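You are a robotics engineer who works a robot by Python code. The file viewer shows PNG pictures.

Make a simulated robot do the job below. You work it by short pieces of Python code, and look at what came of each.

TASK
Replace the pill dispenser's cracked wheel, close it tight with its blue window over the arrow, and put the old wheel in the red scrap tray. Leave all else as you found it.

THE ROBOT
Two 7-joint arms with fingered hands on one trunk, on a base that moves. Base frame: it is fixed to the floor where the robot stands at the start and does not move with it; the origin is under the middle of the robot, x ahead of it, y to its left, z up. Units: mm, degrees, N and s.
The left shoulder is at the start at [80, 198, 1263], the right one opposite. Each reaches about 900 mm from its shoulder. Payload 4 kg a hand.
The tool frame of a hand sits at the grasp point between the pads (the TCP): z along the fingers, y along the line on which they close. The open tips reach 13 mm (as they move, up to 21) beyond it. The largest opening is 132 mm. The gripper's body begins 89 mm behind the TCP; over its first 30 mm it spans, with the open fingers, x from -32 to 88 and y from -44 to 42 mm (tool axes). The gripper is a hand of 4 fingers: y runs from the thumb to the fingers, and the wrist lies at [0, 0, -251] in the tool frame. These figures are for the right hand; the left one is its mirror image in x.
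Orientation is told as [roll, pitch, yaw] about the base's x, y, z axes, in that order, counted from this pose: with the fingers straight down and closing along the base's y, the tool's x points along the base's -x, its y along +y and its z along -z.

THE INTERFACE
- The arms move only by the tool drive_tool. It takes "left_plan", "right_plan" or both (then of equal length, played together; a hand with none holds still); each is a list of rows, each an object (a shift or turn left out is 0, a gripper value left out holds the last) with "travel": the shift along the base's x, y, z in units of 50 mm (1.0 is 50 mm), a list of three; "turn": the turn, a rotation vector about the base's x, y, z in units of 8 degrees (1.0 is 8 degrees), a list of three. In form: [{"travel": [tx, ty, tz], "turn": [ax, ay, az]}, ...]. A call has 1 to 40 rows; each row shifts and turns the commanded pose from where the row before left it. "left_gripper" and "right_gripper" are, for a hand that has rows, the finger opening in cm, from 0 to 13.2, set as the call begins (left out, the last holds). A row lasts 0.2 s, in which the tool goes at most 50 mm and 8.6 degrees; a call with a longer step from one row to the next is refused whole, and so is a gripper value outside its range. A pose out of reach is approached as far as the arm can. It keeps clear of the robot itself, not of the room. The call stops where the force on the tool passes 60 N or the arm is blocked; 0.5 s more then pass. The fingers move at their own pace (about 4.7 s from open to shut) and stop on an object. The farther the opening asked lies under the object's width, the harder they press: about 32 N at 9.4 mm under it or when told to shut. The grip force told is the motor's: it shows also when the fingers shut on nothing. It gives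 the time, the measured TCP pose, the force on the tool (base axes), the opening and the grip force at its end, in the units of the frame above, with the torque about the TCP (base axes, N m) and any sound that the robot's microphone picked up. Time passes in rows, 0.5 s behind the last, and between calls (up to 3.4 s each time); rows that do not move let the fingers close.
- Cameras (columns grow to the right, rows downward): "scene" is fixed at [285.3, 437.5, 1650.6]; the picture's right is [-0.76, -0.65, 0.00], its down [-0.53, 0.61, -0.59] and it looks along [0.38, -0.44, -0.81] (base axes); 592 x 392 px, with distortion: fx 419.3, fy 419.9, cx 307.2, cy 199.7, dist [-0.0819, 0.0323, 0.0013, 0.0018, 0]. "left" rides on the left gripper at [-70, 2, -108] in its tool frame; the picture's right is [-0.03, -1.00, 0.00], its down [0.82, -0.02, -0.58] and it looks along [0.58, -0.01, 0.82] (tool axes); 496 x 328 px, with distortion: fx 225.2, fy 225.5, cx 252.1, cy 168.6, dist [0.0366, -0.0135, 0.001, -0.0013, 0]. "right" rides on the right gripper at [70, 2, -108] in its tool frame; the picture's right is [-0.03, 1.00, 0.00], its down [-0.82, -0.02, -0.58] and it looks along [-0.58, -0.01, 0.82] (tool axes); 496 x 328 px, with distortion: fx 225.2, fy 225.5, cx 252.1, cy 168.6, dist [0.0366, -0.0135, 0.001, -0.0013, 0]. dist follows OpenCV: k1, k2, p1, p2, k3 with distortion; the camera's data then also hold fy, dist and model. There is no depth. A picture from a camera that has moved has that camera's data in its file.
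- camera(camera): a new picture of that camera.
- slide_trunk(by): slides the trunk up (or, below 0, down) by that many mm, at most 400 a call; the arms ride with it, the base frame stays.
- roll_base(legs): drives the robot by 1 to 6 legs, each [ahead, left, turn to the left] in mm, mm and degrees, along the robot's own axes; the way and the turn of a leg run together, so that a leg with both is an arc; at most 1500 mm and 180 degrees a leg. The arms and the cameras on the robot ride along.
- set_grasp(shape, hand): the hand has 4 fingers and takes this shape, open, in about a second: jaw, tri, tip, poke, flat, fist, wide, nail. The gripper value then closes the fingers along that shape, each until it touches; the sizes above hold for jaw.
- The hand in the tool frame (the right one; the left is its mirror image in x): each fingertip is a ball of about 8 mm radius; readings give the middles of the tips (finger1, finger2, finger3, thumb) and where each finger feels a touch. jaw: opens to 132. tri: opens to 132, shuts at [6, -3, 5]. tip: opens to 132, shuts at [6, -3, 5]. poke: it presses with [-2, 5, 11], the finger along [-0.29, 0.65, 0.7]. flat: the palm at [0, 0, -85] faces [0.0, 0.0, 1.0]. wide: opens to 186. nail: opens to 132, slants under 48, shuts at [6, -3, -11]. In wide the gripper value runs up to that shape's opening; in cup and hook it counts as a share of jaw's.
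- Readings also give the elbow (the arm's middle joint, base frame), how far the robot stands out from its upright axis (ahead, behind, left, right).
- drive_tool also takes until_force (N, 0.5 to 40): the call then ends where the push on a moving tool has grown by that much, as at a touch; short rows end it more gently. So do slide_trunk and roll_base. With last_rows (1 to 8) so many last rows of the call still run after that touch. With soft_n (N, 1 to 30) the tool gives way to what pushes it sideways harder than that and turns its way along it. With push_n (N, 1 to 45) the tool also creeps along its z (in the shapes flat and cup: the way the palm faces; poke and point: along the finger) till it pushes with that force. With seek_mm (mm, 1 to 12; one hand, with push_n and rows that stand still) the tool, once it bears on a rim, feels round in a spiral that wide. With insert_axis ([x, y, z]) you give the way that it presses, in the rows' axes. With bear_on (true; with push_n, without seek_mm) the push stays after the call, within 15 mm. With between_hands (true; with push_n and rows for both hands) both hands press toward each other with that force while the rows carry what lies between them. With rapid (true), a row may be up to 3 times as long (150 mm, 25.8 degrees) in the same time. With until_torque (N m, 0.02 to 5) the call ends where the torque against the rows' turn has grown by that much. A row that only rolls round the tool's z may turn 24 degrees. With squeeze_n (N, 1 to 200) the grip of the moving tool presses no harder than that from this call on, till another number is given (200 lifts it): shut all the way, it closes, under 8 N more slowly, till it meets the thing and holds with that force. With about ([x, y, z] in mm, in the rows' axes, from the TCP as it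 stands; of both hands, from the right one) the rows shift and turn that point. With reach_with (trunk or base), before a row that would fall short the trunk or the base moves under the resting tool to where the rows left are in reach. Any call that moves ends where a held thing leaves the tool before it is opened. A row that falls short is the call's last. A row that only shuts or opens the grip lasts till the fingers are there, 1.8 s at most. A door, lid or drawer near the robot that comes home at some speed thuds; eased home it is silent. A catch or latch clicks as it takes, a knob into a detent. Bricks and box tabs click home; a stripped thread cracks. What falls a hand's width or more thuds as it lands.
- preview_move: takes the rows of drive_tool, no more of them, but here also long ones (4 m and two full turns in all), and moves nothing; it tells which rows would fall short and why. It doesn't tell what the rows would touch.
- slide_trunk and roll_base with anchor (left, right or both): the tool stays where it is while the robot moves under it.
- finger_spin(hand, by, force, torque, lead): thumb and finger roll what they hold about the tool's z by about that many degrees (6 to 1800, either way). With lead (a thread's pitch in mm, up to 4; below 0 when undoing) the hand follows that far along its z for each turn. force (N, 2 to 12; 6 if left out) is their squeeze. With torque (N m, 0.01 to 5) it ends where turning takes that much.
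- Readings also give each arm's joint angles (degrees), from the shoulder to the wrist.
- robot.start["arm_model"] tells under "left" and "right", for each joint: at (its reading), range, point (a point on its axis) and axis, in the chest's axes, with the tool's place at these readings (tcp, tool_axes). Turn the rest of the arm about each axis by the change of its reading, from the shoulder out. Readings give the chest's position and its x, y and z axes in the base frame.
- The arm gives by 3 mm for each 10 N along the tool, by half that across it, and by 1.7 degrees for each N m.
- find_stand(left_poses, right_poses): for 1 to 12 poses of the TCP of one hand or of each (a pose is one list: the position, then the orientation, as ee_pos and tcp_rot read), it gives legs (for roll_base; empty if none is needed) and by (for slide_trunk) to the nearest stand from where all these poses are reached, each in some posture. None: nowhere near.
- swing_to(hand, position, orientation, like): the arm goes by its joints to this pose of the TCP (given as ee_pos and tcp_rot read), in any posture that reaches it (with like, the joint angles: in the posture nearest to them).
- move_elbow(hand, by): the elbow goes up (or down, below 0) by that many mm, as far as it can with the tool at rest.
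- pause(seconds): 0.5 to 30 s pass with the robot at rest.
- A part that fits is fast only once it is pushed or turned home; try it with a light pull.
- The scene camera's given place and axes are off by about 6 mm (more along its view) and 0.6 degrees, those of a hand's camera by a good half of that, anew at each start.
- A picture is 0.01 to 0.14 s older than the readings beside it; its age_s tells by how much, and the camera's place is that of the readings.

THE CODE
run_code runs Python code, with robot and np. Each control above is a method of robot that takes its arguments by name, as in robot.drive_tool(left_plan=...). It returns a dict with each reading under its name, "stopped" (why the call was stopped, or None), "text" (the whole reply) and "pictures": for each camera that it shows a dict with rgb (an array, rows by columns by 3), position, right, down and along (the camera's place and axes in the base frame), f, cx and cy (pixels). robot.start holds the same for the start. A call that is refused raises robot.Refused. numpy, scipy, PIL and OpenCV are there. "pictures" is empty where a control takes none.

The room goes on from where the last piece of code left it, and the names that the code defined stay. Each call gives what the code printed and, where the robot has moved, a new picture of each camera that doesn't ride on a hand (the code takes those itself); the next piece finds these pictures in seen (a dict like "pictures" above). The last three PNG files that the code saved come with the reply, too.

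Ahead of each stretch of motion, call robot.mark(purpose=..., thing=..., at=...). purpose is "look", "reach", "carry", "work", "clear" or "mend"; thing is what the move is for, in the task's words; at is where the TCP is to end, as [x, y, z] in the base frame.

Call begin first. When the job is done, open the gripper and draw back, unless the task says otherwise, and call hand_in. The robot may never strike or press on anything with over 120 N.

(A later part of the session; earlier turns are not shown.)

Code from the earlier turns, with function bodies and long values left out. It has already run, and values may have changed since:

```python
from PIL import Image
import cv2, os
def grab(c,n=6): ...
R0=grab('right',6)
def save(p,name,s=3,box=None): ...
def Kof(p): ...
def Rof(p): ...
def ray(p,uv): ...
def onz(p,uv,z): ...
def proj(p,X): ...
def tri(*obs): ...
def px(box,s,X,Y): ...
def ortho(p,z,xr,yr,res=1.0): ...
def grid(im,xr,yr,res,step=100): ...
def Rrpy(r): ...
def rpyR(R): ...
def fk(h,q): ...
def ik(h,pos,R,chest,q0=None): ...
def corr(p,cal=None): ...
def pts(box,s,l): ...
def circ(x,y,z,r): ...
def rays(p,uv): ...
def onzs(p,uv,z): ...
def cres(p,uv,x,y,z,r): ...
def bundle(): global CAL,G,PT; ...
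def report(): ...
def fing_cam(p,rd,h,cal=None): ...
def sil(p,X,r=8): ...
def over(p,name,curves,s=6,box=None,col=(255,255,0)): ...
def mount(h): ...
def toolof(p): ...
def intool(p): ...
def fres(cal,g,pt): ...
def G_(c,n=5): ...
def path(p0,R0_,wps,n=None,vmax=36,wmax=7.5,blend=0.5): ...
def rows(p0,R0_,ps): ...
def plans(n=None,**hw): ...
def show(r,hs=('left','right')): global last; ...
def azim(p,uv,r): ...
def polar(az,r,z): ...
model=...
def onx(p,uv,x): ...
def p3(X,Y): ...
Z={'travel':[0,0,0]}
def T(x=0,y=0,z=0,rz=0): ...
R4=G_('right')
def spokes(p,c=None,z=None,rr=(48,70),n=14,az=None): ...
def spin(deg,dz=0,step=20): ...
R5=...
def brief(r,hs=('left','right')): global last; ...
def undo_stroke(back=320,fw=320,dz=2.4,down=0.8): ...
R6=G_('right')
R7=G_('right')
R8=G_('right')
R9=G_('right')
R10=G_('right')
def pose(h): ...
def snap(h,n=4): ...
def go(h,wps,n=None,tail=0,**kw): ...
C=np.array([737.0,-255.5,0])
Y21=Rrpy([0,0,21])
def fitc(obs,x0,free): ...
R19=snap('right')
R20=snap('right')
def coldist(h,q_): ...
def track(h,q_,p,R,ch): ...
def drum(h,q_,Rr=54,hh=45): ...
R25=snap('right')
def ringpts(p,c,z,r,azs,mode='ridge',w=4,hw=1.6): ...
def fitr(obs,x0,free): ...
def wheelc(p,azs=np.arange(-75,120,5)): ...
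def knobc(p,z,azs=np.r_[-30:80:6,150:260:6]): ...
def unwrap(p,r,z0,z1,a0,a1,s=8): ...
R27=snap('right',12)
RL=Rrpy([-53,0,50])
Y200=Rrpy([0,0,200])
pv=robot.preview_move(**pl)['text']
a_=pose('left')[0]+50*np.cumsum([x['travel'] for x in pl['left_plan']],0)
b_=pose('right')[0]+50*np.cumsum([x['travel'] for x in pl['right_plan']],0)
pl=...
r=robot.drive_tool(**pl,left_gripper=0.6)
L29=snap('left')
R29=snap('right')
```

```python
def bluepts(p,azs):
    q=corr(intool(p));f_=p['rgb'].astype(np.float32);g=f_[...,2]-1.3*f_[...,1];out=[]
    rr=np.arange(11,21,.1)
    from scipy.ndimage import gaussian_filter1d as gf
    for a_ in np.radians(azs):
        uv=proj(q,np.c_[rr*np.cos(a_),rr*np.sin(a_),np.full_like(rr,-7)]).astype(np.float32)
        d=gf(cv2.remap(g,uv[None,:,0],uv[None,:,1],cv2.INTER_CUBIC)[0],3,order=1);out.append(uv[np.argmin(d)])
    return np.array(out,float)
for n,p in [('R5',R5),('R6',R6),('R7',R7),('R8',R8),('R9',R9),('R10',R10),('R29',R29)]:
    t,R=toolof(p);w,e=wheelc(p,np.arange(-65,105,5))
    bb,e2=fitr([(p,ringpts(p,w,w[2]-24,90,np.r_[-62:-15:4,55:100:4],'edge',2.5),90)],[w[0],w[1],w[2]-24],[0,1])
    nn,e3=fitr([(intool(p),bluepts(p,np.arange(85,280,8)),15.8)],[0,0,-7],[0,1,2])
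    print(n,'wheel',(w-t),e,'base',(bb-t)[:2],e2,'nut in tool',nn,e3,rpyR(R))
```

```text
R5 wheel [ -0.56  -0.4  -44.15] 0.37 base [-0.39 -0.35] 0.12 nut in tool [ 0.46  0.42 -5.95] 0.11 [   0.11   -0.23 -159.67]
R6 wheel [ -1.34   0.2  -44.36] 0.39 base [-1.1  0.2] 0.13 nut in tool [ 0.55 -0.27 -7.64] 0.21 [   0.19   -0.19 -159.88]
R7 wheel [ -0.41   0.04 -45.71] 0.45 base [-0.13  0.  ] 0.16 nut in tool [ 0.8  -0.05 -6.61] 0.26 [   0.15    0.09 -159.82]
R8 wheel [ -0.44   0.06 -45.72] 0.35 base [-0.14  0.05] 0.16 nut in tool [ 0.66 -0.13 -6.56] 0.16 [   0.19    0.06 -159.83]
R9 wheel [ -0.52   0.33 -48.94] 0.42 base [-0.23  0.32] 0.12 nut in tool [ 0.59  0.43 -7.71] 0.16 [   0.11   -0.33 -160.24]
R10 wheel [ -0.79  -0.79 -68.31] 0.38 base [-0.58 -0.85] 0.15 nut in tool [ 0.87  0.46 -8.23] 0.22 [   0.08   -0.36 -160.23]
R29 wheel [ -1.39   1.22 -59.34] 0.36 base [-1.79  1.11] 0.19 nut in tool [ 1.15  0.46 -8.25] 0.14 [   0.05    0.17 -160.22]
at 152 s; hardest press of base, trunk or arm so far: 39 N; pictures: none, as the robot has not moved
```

```python
r=robot.drive_tool(left_plan=[T(z=-1.5)]*10,right_plan=[T(-0.8,0.65,-1.5)]*2+[Z]*8,until_force=8);brief(r);print(r['left_fingertips'])
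r=robot.drive_tool(right_plan=[T(z=-1.5)]*9,until_force=3.5);brief(r);print(pose('right')[0])
L30=snap('left');R30=snap('right')
def chk(p):
    t,R=toolof(p);az=rpyR(R)[2]-200;w,e=wheelc(p,az+np.arange(-65,105,5))
    nn,e3=fitr([(intool(p),bluepts(p,np.arange(85,280,8)),15.8)],[0,0,-7],[0,1,2])
    print('wheel',(w-t),e,'nut in tool',nn,e3,'nut top over wheel',round(t[2]-nn[2]-w[2],1),'spokes',round(spokes(p,w,w[2]),1))
for p in (R4,R5,R6,R7,R9,R29,R30): chk(p)
over(L30,'b.png',[],8,(245,60,405,180));over(R30,'a.png',model(('wo','wi')),2.5)
```

```text
t 154.7 stopped stopped in row 10 (left hand): the force on the tool changed by as much as was asked; the commanded pose now lies on the row's line, as far along as the tool got
   hardest press of base, trunk or arm so far: 39 N
   stops so far: 1
   stopped in row 10 (left hand): the force on the tool changed by as much as was asked; the commanded pose now lies on the row's line, as far along as the tool got
   left [682.5, -209.1, 893.4] [-53.2, -0.2, 50.1] F [0.1, 1.5, 6.7] M [0.03, 0.05, 0.01] w 4.8 0.1 J7 21.2
   right [734.1, -252.2, 923.0] [0.1, 0.2, -160.3] F [-0.5, -0.3, 0.5] M [0.03, -0.01, -0.01] w 8.8 17.9 J7 -154.9
[[-17.4, 10.6, 4.4], [17.9, 9.8, 5.3], [17.8, -8.7, 5.1], [-18.0, -10.8, 5.0]]
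t 156.2 stopped stopped in row 5 (right hand): the force on the tool changed by as much as was asked; the commanded pose now lies on the row's line, as far along as the tool got
   hardest press of base, trunk or arm so far: 39 N
   stops so far: 1
   stopped in row 5 (right hand): the force on the tool changed by as much as was asked; the commanded pose now lies on the row's line, as far along as the tool got
   left [682.5, -209.9, 896.2] [-53.3, -0.2, 50.1] F [-0.5, 0.2, 4.6] M [0.03, 0.02, 0.0] w 5.1 0.1 J7 20.8
   right [735.2, -252.3, 920.0] [0.1, 0.2, -160.3] F [0.3, -1.6, 0.1] M [-0.01, -0.02, -0.01] w 8.9 18.0 J7 -154.5
[ 735.95 -253.58  920.26]
wheel [  0.42  -1.15 -43.92] 0.84 nut in tool [ 0.66  0.63 -6.44] 0.32 nut top over wheel 50.4 spokes 8.3
wheel [ -0.56  -0.39 -44.11] 0.42 nut in tool [ 0.46  0.42 -5.95] 0.11 nut top over wheel 50.1 spokes 7.8
wheel [ -1.34   0.2  -44.34] 0.4 nut in tool [ 0.55 -0.27 -7.64] 0.21 nut top over wheel 52.0 spokes 8.2
wheel [ -0.42   0.03 -45.69] 0.43 nut in tool [ 0.8  -0.05 -6.61] 0.26 nut top over wheel 52.3 spokes 8.1
wheel [ -0.52   0.39 -48.88] 0.45 nut in tool [ 0.59  0.43 -7.71] 0.16 nut top over wheel 56.6 spokes 8.0
wheel [ -1.39   1.24 -59.43] 0.39 nut in tool [ 1.15  0.46 -8.25] 0.14 nut top over wheel 67.7 spokes 14.1
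wheel [  0.66  -1.23 -53.64] 0.43 nut in tool [ 0.06  0.54 -7.06] 0.2 nut top over wheel 60.7 spokes 14.1
at 156 s; hardest press of base, trunk or arm so far: 39 N; pictures: scene, b.png, a.png
```

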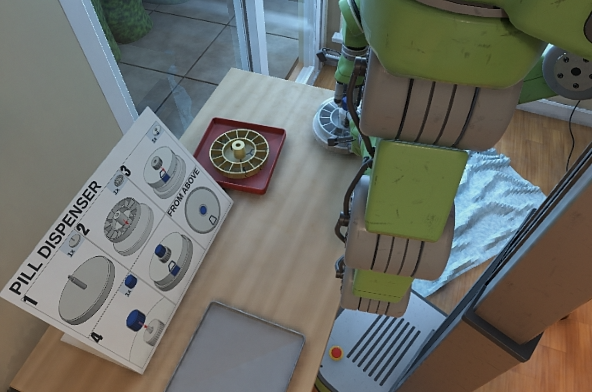

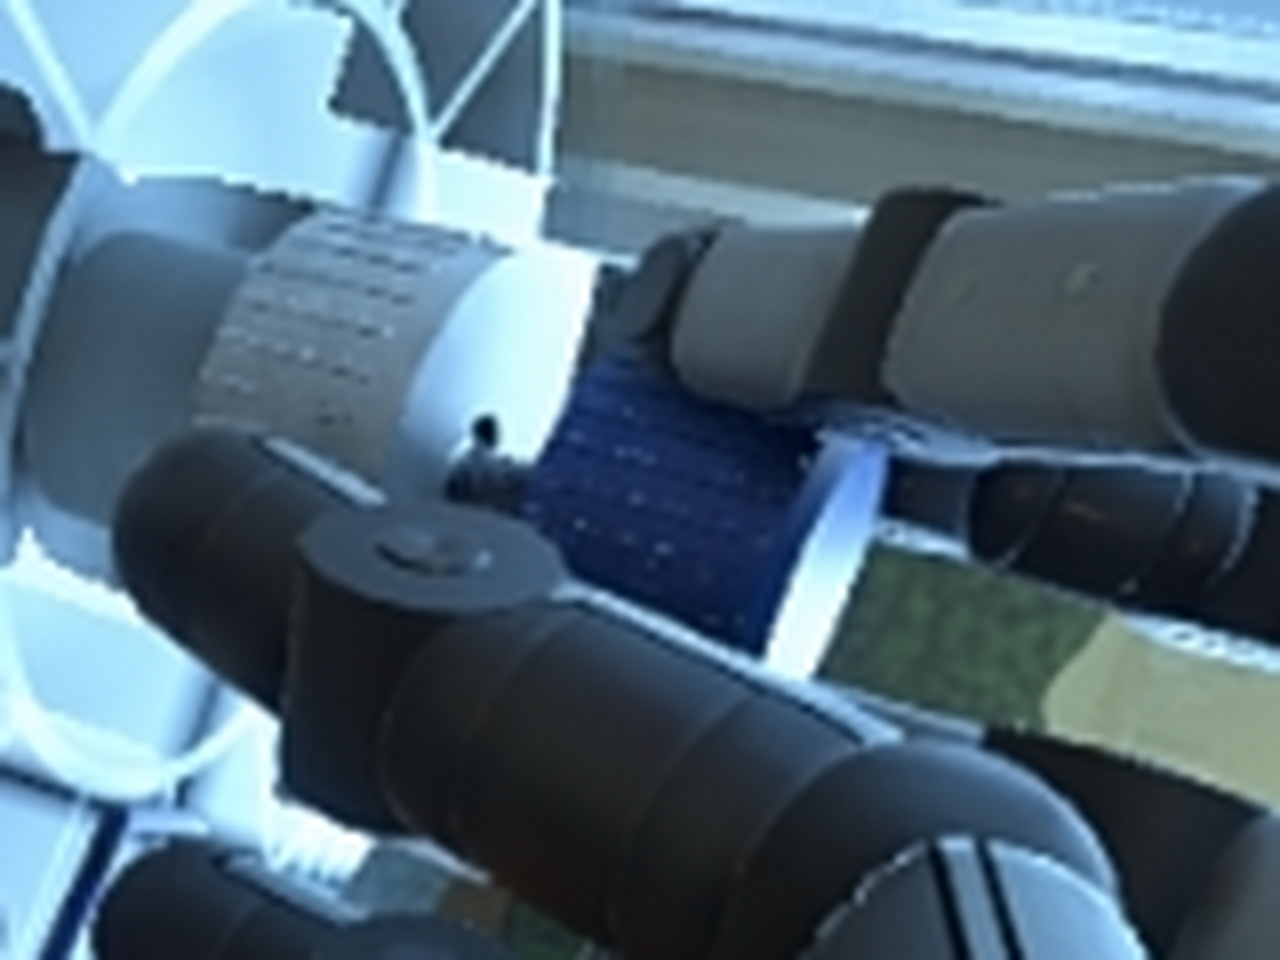

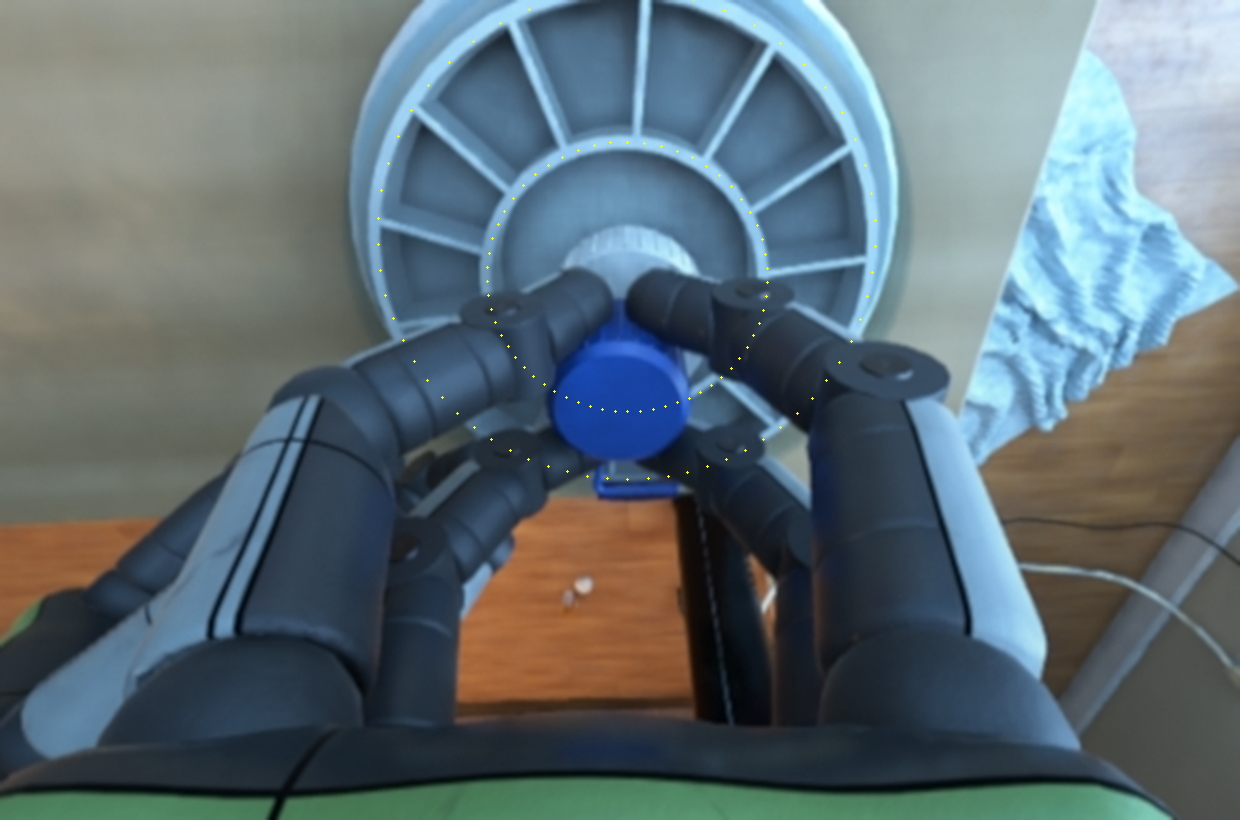

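```python
r=robot.drive_tool(right_plan=[T(0.7,-1.1,0.2)]+[T(z=-1.5)]*8,until_force=4);brief(r);print(pose('right')[0])
L31=snap('left');R31=snap('right');chk(R31)
over(L31,'b.png',[],8,(245,60,405,180))
```

```text
t 158.3 stopped stopped in row 8 (right hand): the force on the tool changed by as much as was asked; the commanded pose now lies on the row's line, as far along as the tool got
   hardest press of base, trunk or arm so far: 39 N
   stops so far: 1
   stopped in row 8 (right hand): the force on the tool changed by as much as was asked; the commanded pose now lies on the row's line, as far along as the tool got
   left [683.0, -209.0, 895.2] [-53.0, 0.0, 50.2] F [0.6, 0.5, 1.0] M [-0.06, 0.03, -0.03] w 5.1 0.2 J7 20.9
   right [734.9, -254.3, 911.9] [0.1, 0.1, -160.3] F [0.9, 1.2, -1.1] M [-0.02, 0.04, 0.01] w 8.9 18.0 J7 -153.7
[ 736.45 -254.91  912.1 ]
wheel [  0.12  -0.24 -45.17] 0.36 nut in tool [ 0.71  0.36 -7.64] 0.17 nut top over wheel 52.8 spokes 14.0
at 158 s; hardest press of base, trunk or arm so far: 39 N; pictures: scene, b.png
```

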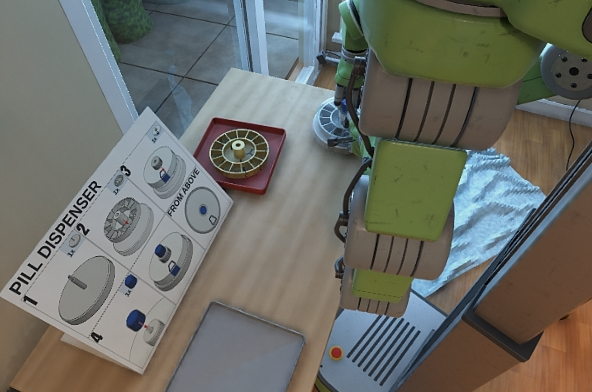

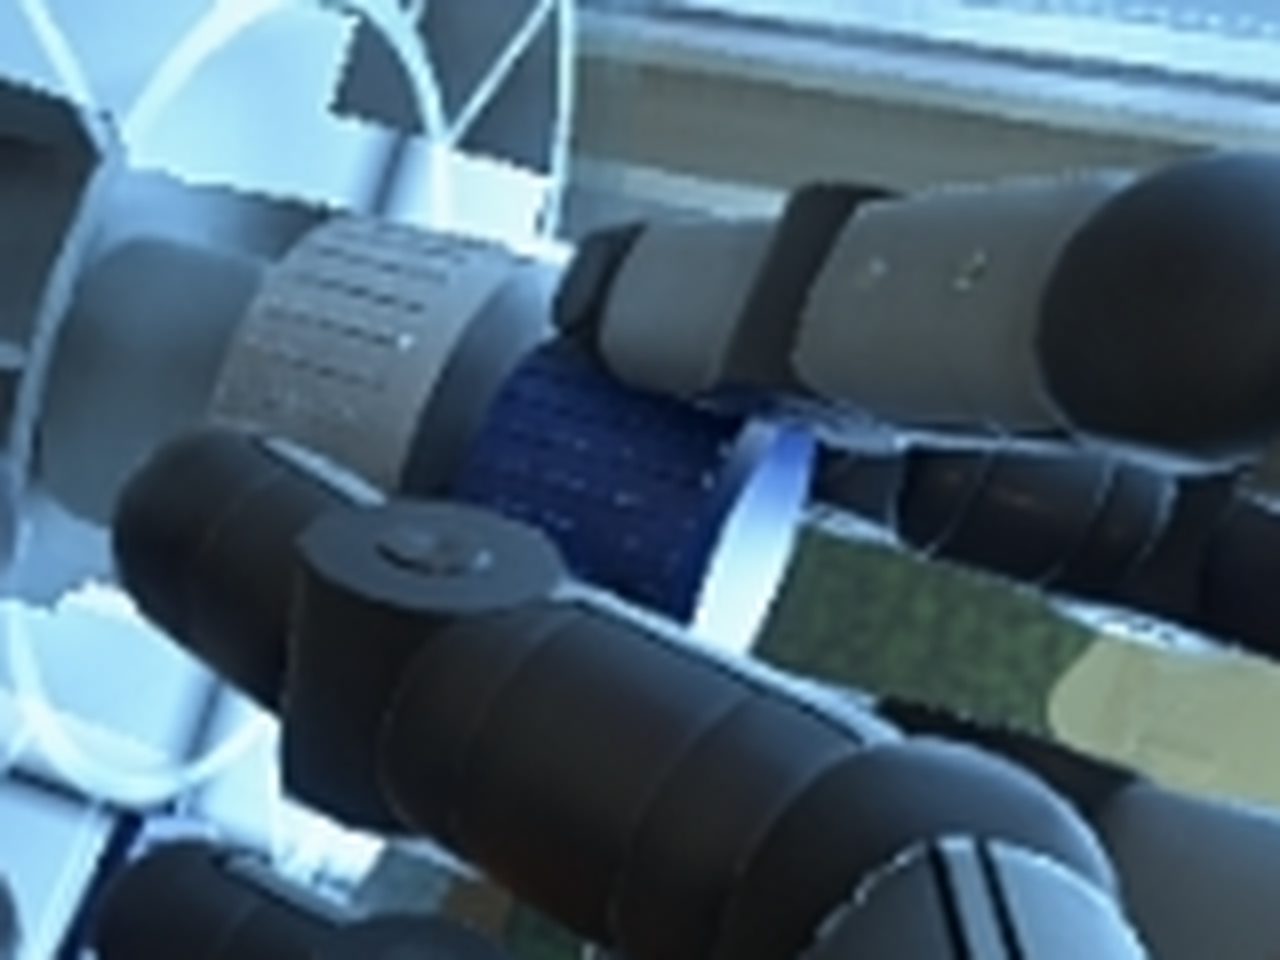

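```python
robot.mark(purpose='work',thing="pill dispenser's blue nut (screw tight)",at=list(C+[0,0,908]))
rp=[T(z=-0.9)]+spin(-318,-1.1,20)+[Z]*2
lp=[T(z=-1.2)]*2+[Z]*(len(rp)-2)
r=robot.drive_tool(left_plan=lp,right_plan=rp,until_torque=0.25);brief(r);print(pose('right')[0])
L32=snap('left');R32=snap('right');chk(R32)
over(L32,'b.png',[],8,(245,60,405,180));over(R32,'a.png',model(('wo','wi')),2.5)
```

```text
t 162.3 stopped None
   hardest press of base, trunk or arm so far: 39 N
   stops so far: 1
   left [681.3, -210.3, 895.3] [-53.3, -0.2, 50.1] F [-0.43, 0.95, 5.02] M [0.05, 0.06, -0.04] w 5.1 0.0 J7 21.2
   right [736.3, -254.8, 910.9] [0.0, 0.0, -118.7] F [1.53, -2.5, 1.78] M [-0.04, -0.04, 0.01] w 9.0 18.2 J7 154.2
[ 736.62 -255.66  911.34]
wheel [  0.29  -0.47 -43.95] 0.51 nut in tool [ 0.67  0.28 -8.1 ] 0.39 nut top over wheel 52.1 spokes 14.0
at 162 s; hardest press of base, trunk or arm so far: 39 N; pictures: scene, b.png, a.png
```

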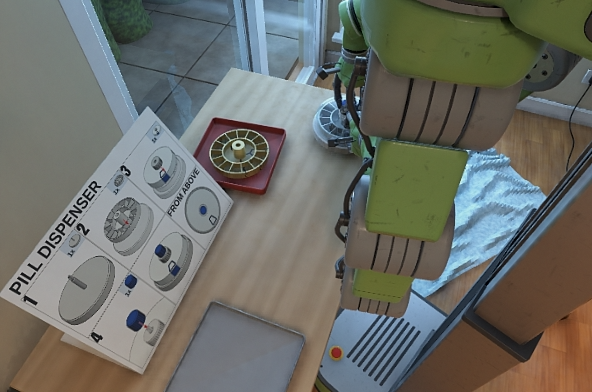

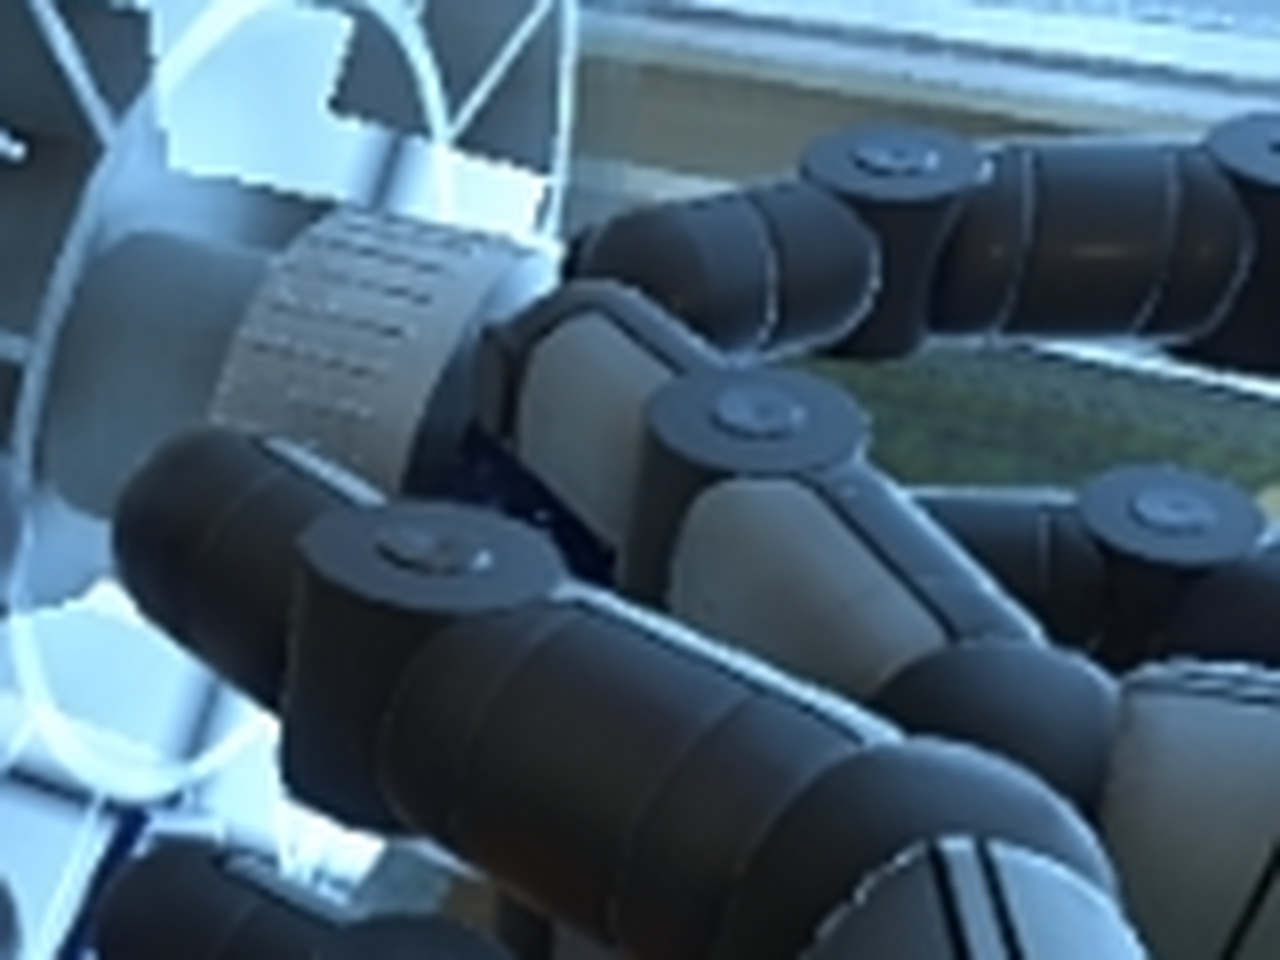

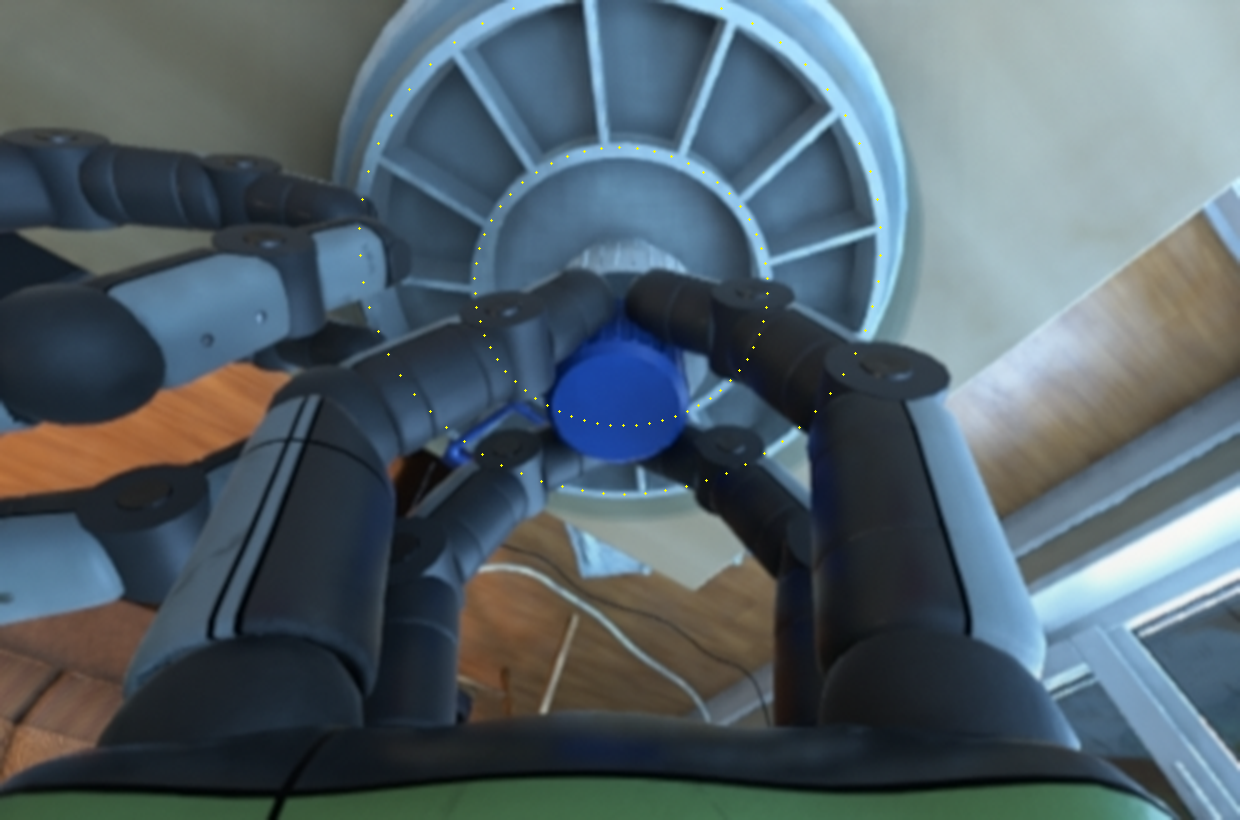

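```python
def regrip(dx=0,dy=0,up=0.6,deg=318,sq=18):
    r=robot.drive_tool(right_plan=[Z,T(dx,dy,up)]+spin(deg,0,23),right_gripper=2.4);brief(r)
    if r['stopped']: raise RuntimeError(r['stopped'])
    r=robot.drive_tool(right_plan=[Z],right_gripper=0,squeeze_n=sq);brief(r,['right']);print(r.get('right_touch'))
    if r['stopped']: raise RuntimeError(r['stopped'])
regrip(0.2,-0.3)
L33=snap('left');R33=snap('right');chk(R33)
r=robot.drive_tool(right_plan=spin(-318,-1.4,20)+[Z]*2,until_torque=0.25);brief(r);print(pose('right')[0])
L34=snap('left');R34=snap('right');chk(R34)
Image.fromarray(np.hstack([over(p,None,[],8,(260,70,360,150)) for p in (L31,L33)])).save('b.png');over(R34,'a.png',model(('wo','wi')),2.5)
```

```text
t 166.8 stopped None
   hardest press of base, trunk or arm so far: 39 N
   stops so far: 1
   left [681.0, -209.8, 895.1] [-53.2, -0.2, 50.2] F [-1.0, 1.6, 4.6] M [0.02, 0.08, 0.03] w 4.6 0.1 J7 21.3
   right [735.1, -254.0, 910.6] [0.2, 0.0, -160.5] F [-0.6, 0.2, -0.2] M [-0.01, 0.02, -0.03] w 22.3 0.2 J7 -154.2
t 168.7 stopped None
   hardest press of base, trunk or arm so far: 39 N
   stops so far: 1
   right [736.0, -254.3, 908.5] [0.0, 0.1, -160.7] F [0.63, -0.11, 0.14] M [0.01, -0.05, 0.03] w 7.9 12.6 J7 -153.9
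[[14.1, 8.6, 3.8], [-13.9, 6.6, 3.5], [-14.2, -6.6, 3.0], [14.1, -6.4, 4.2]]
wheel [ -0.    -0.35 -42.69] 0.36 nut in tool [ 1.06  0.54 -9.54] 0.24 nut top over wheel 52.2 spokes 14.0
t 173.0 stopped None
   hardest press of base, trunk or arm so far: 39 N
   stops so far: 1
   left [681.0, -210.0, 895.1] [-53.2, 0.0, 50.1] F [-1.56, 1.56, 5.75] M [-0.02, 0.14, -0.05] w 4.6 0.0 J7 21.0
   right [735.3, -253.9, 908.6] [0.1, 0.1, -118.7] F [1.07, -2.93, -0.05] M [0.05, 0.01, 0.04] w 7.5 18.5 J7 154.4
[ 736.11 -255.45  909.07]
wheel [  0.39  -0.73 -41.8 ] 0.61 nut in tool [-0.28  0.4  -8.34] 0.17 nut top over wheel 50.1 spokes 13.4
at 173 s; hardest press of base, trunk or arm so far: 39 N; pictures: scene, b.png, a.png
```

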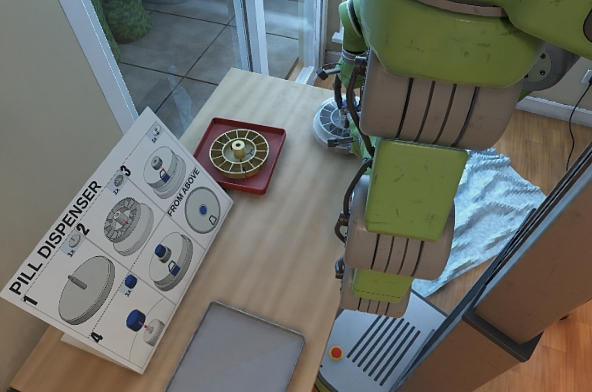

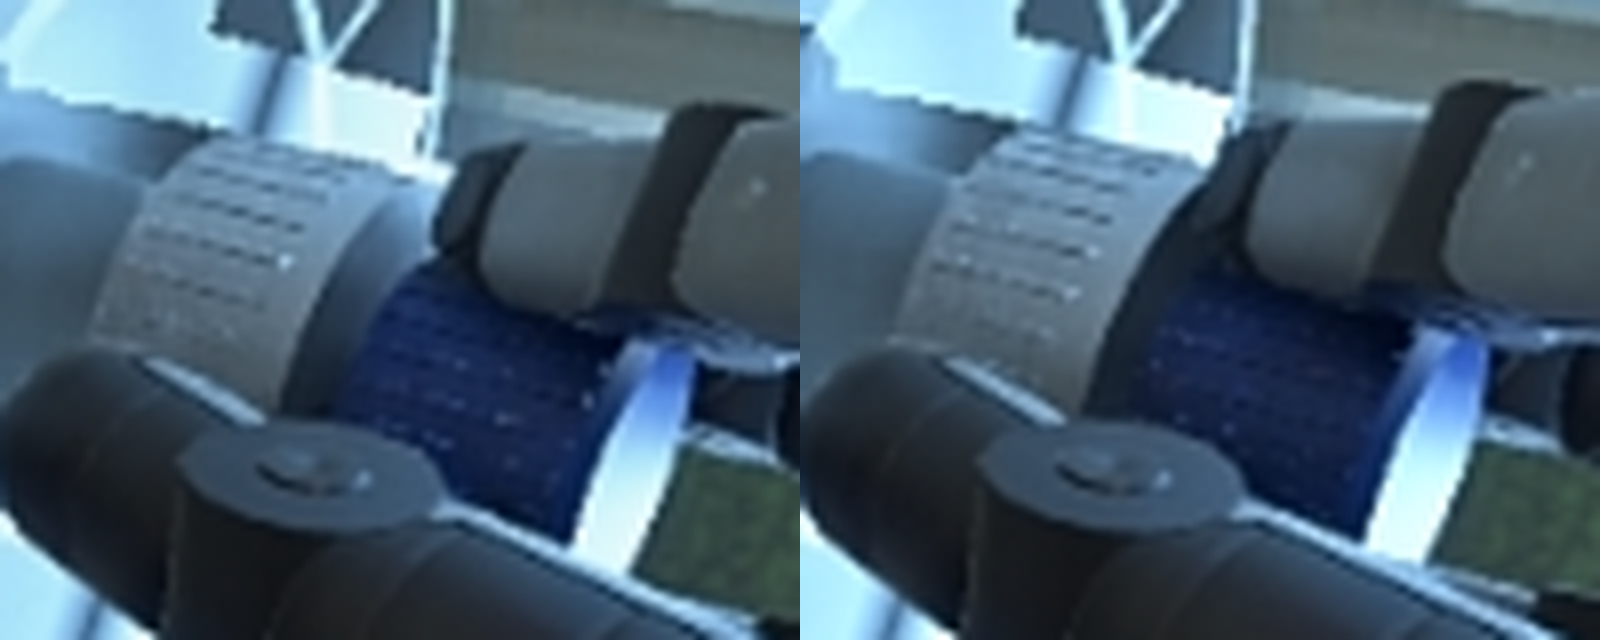

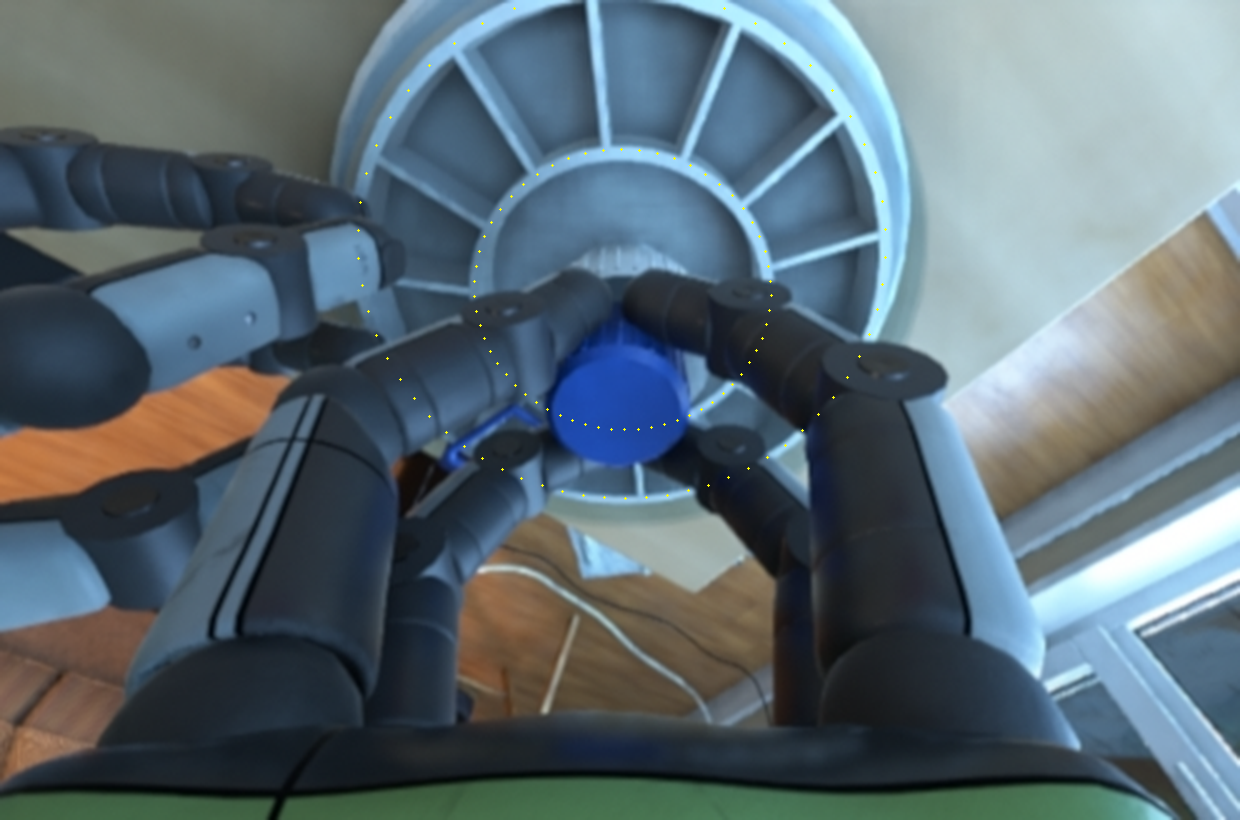

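```python
regrip(0.3,-0.4,2.0)
L35=snap('left');R35=snap('right');chk(R35)
r=robot.drive_tool(right_plan=spin(-318,-1.3,14)+[Z]*2,until_torque=0.2);brief(r);print(pose('right')[0])
L36=snap('left');R36=snap('right');chk(R36)
Image.fromarray(np.hstack([over(p,None,[],8,(260,70,360,150)) for p in (L35,L36)])).save('b.png');over(R36,'a.png',model(('wo','wi')),2.5)
```

```text
t 178.2 stopped None
   hardest press of base, trunk or arm so far: 39 N
   stops so far: 1
   left [681.6, -209.8, 894.6] [-53.2, 0.0, 50.1] F [-0.8, 1.2, 5.5] M [0.0, 0.08, 0.02] w 5.0 0.1 J7 21.0
   right [735.9, -255.1, 910.3] [0.1, 0.1, -160.6] F [0.6, 0.6, -0.2] M [0.01, 0.01, 0.01] w 24.2 0.0 J7 -153.5
t 179.9 stopped None
   hardest press of base, trunk or arm so far: 39 N
   stops so far: 1
   right [735.4, -254.9, 910.1] [0.1, 0.1, -160.7] F [0.18, -0.13, 0.21] M [-0.02, 0.01, -0.03] w 7.8 12.9 J7 -153.3
[[13.9, 8.2, 4.0], [-13.8, 8.6, 4.3], [-13.5, -7.5, 4.3], [14.1, -5.7, 2.7]]
wheel [ -0.46  -0.51 -42.88] 0.47 nut in tool [ 0.35  0.55 -7.98] 0.25 nut top over wheel 50.9 spokes 13.2
t 185.3 stopped None
   hardest press of base, trunk or arm so far: 39 N
   stops so far: 1
   left [681.7, -209.9, 894.9] [-53.2, -0.1, 50.1] F [-1.01, 1.43, 6.14] M [0.0, 0.06, -0.03] w 5.1 0.1 J7 20.9
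   right [735.8, -255.6, 908.0] [-0.1, 0.2, -118.6] F [-0.78, -1.93, -0.35] M [-0.04, -0.02, -0.02] w 6.8 17.8 J7 154.4
[ 736.7  -255.91  908.06]
wheel [ -0.18  -0.71 -41.69] 0.47 nut in tool [-1.17  0.03 -6.82] 0.29 nut top over wheel 48.5 spokes 13.3
at 185 s; hardest press of base, trunk or arm so far: 39 N; pictures: scene, b.png, a.png
```

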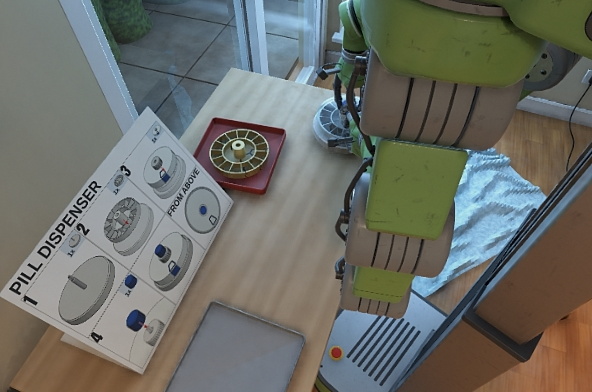

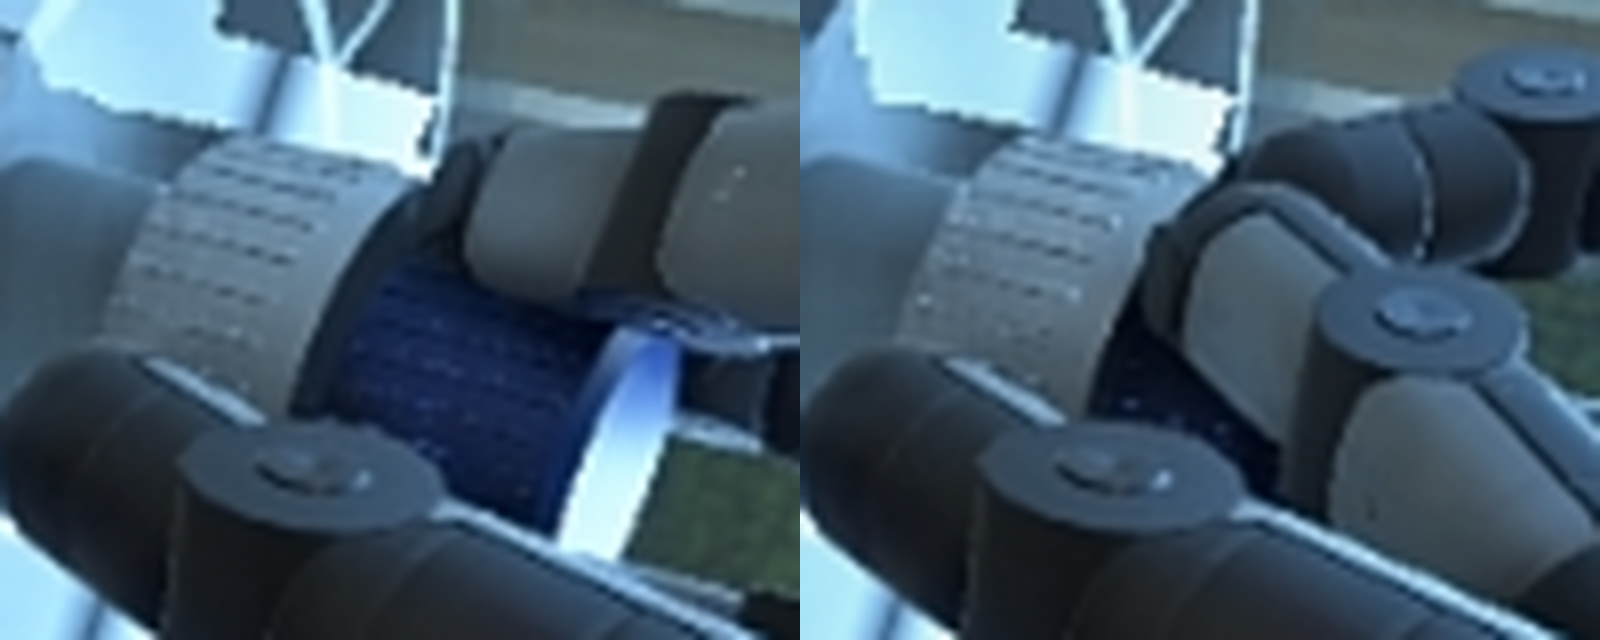

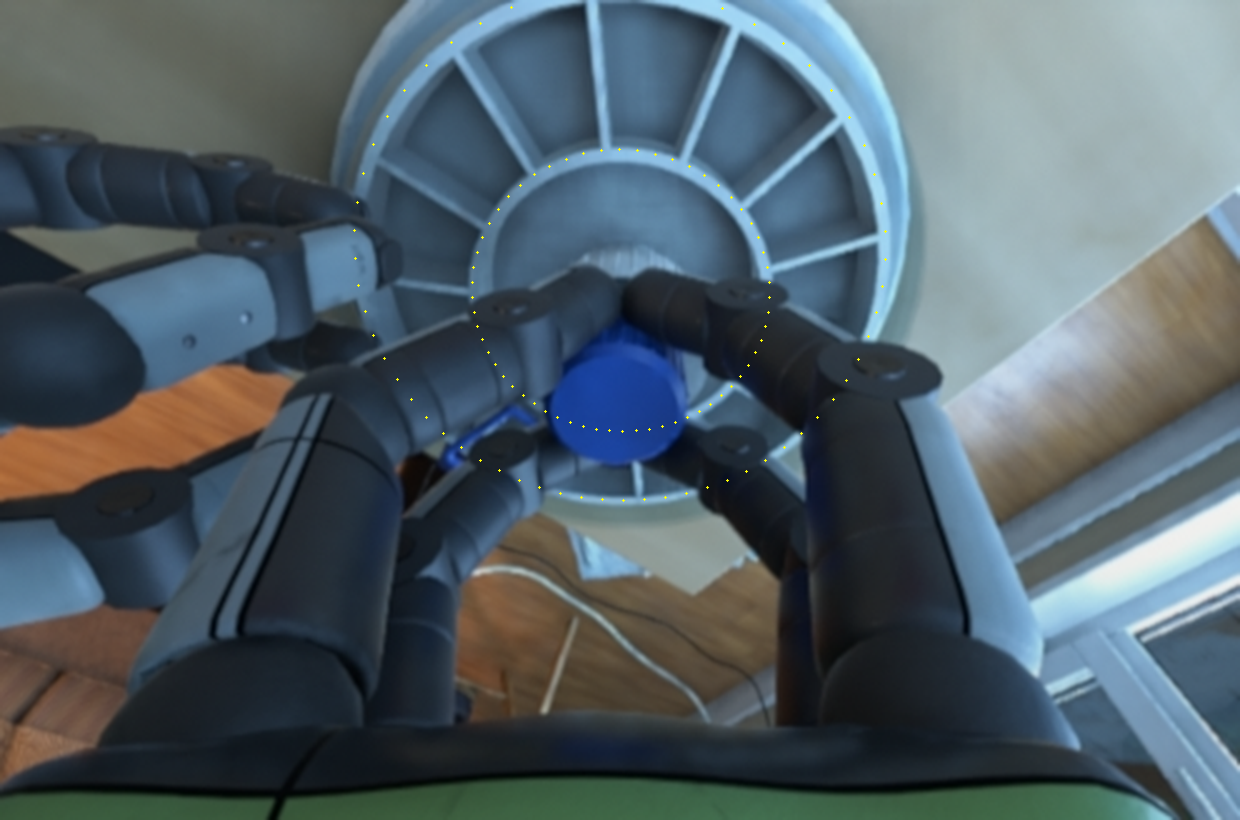

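```python
regrip(0,-0.3,1.2,deg=300)
L37=snap('left');R37=snap('right');chk(R37)
r=robot.drive_tool(right_plan=spin(-296,-1.1,8),until_torque=0.2);brief(r);print(pose('right')[0])
L38=snap('left');R38=snap('right');chk(R38)
Image.fromarray(np.hstack([over(p,None,[],8,(260,70,360,150)) for p in (L37,L38)])).save('b.png');over(R38,'a.png',model(('wo','wi')),2.5)
```

```text
t 189.7 stopped None
   hardest press of base, trunk or arm so far: 39 N
   stops so far: 1
   left [681.5, -209.7, 894.5] [-53.2, 0.0, 50.1] F [-1.8, 0.4, 5.1] M [0.02, 0.07, -0.04] w 5.3 0.0 J7 20.8
   right [735.6, -254.6, 910.9] [0.1, 0.1, -178.6] F [0.4, 0.1, 0.5] M [0.0, 0.0, 0.02] w 23.9 0.1 J7 -136.2
t 191.1 stopped None
   hardest press of base, trunk or arm so far: 39 N
   stops so far: 1
   right [735.1, -254.6, 910.4] [0.1, -0.2, -179.1] F [0.2, -0.4, 0.19] M [-0.06, 0.03, -0.03] w 6.2 13.1 J7 -135.9
[[13.9, 6.7, 4.0], [-14.1, 7.3, 4.7], [-14.0, -6.4, 3.6], [14.7, -6.6, 3.4]]
wheel [ -0.42   0.49 -43.01] 0.39 nut in tool [ 0.06 -0.27 -6.11] 0.21 nut top over wheel 49.1 spokes 13.1
t 196.0 stopped stopped in row 22 (right hand): the torque grew by the amount asked; the commanded pose is now the measured one
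   hardest press of base, trunk or arm so far: 39 N
   stops so far: 1
   stopped in row 22 (right hand): the torque grew by the amount asked; the commanded pose is now the measured one
   left [681.3, -209.6, 895.1] [-53.1, -0.1, 50.3] F [-0.2, -0.2, 3.5] M [0.01, 0.05, -0.03] w 5.3 0.1 J7 20.7
   right [736.9, -253.6, 908.4] [0.5, 0.2, 19.7] F [-0.9, -1.1, 2.5] M [0.01, -0.05, -0.09] w 5.9 17.8 J7 19.6
[ 737.34 -255.1   908.95]
wheel [  1.41  -0.4  -41.96] 0.44 nut in tool [ 0.4  -0.88 -7.47] 0.44 nut top over wheel 49.4 spokes 12.7
at 196 s; hardest press of base, trunk or arm so far: 39 N; pictures: scene, b.png, a.png
```

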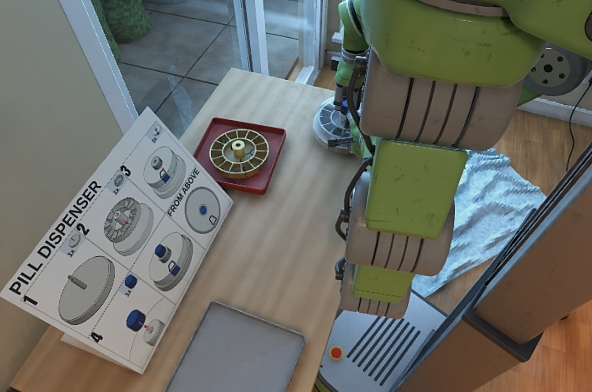

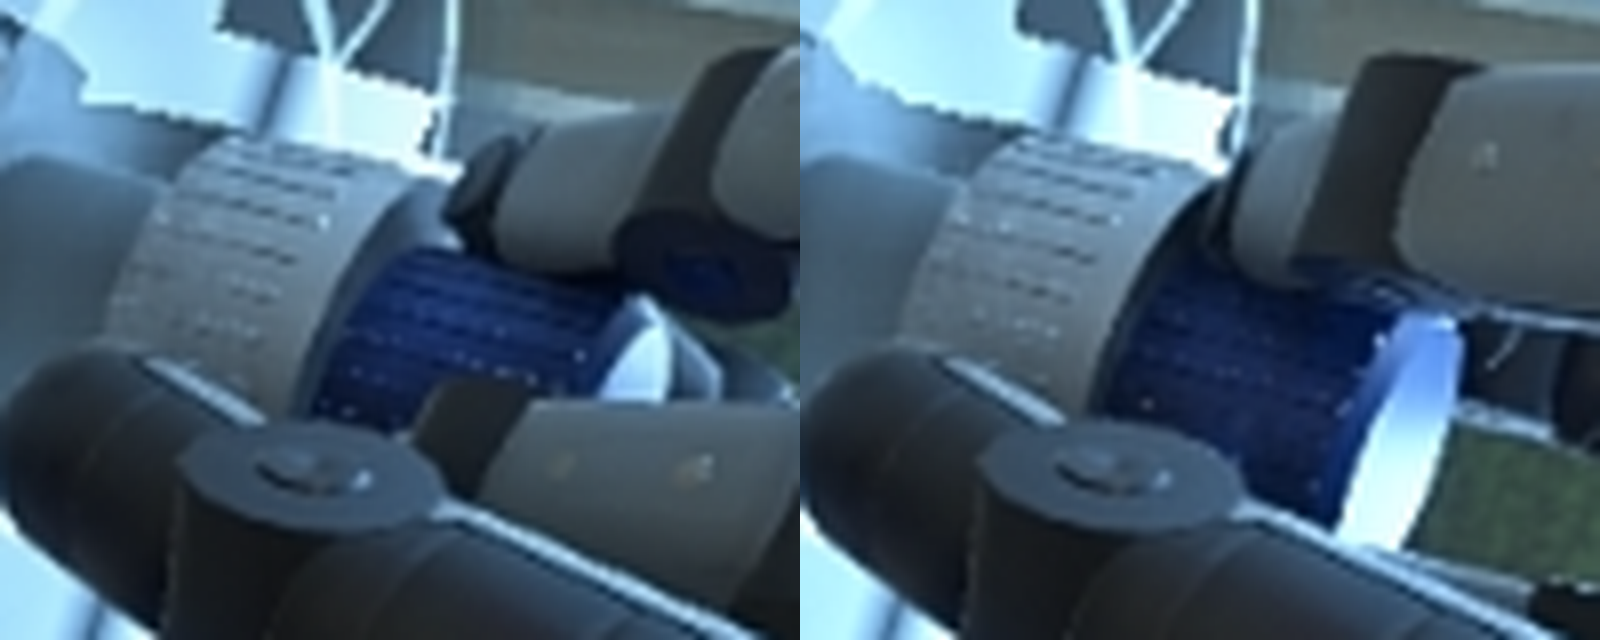

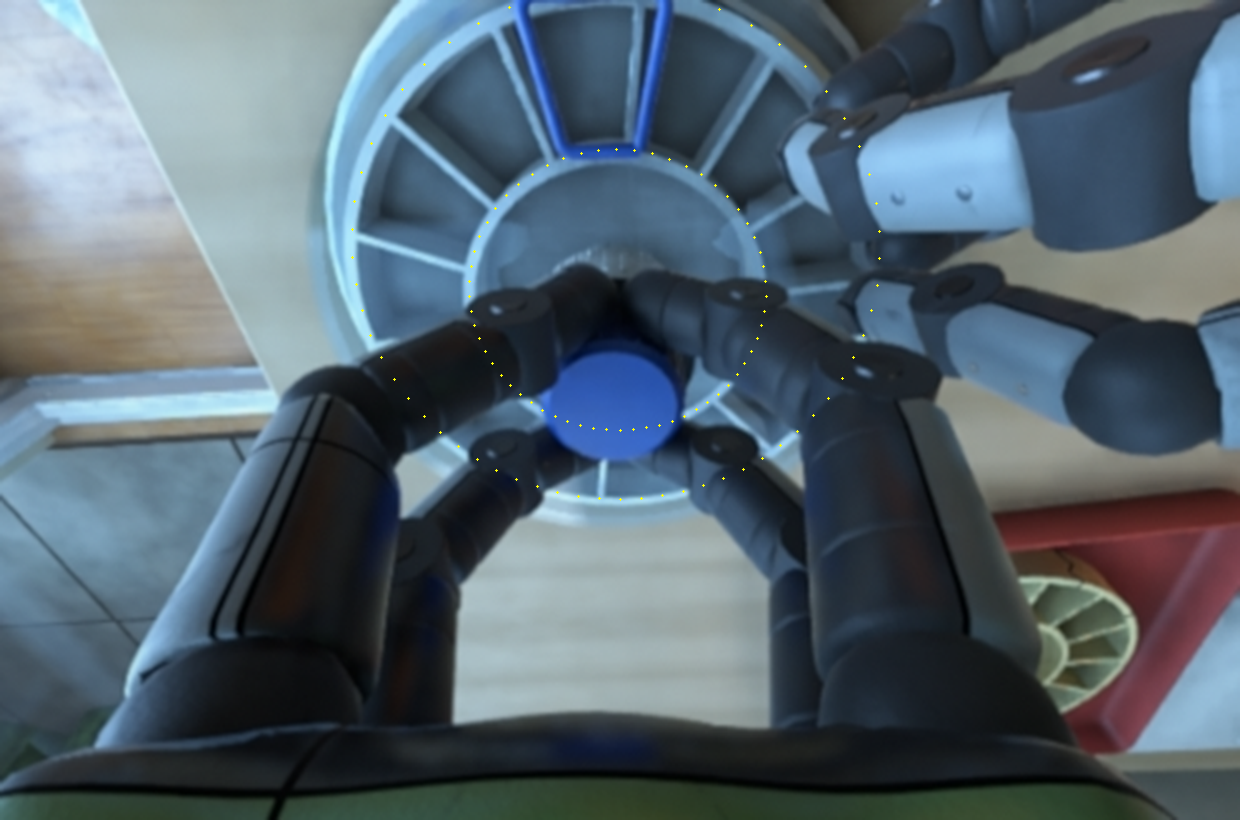

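```python
r=robot.drive_tool(left_plan=[T(z=-1.2)]*2+[Z]*6,right_plan=[T(rz=-1.25)]*6+[Z]*2,until_torque=0.45);brief(r);print(pose('right')[0],r['right_fingertips'])
L39=snap('left');R39=snap('right');chk(R39)
Image.fromarray(np.hstack([over(p,None,[],8,(260,70,360,150)) for p in (L38,L39)])).save('b.png');over(R39,'a.png',model(('wo','wi')),2.5)
```

```text
t 198.9 stopped None
   hardest press of base, trunk or arm so far: 39 N
   stops so far: 1
   left [681.6, -209.0, 895.7] [-53.2, -0.1, 50.1] F [-0.96, 1.75, 5.46] M [0.03, 0.07, -0.03] w 5.2 0.0 J7 20.9
   right [736.9, -253.5, 908.4] [0.6, 0.0, 12.7] F [-0.24, -1.6, 0.97] M [-0.02, -0.01, 0.34] w 5.9 18.2 J7 26.4
[ 737.41 -255.03  909.69] [[18.4, 8.6, 3.9], [-17.4, 7.8, 4.3], [-18.2, -9.4, 4.5], [19.7, -7.1, 3.5]]
wheel [  1.5   -0.53 -41.73] 0.49 nut in tool [ 0.78 -1.03 -8.23] 0.41 nut top over wheel 50.0 spokes 12.7
at 199 s; hardest press of base, trunk or arm so far: 39 N; pictures: scene, b.png, a.png
```

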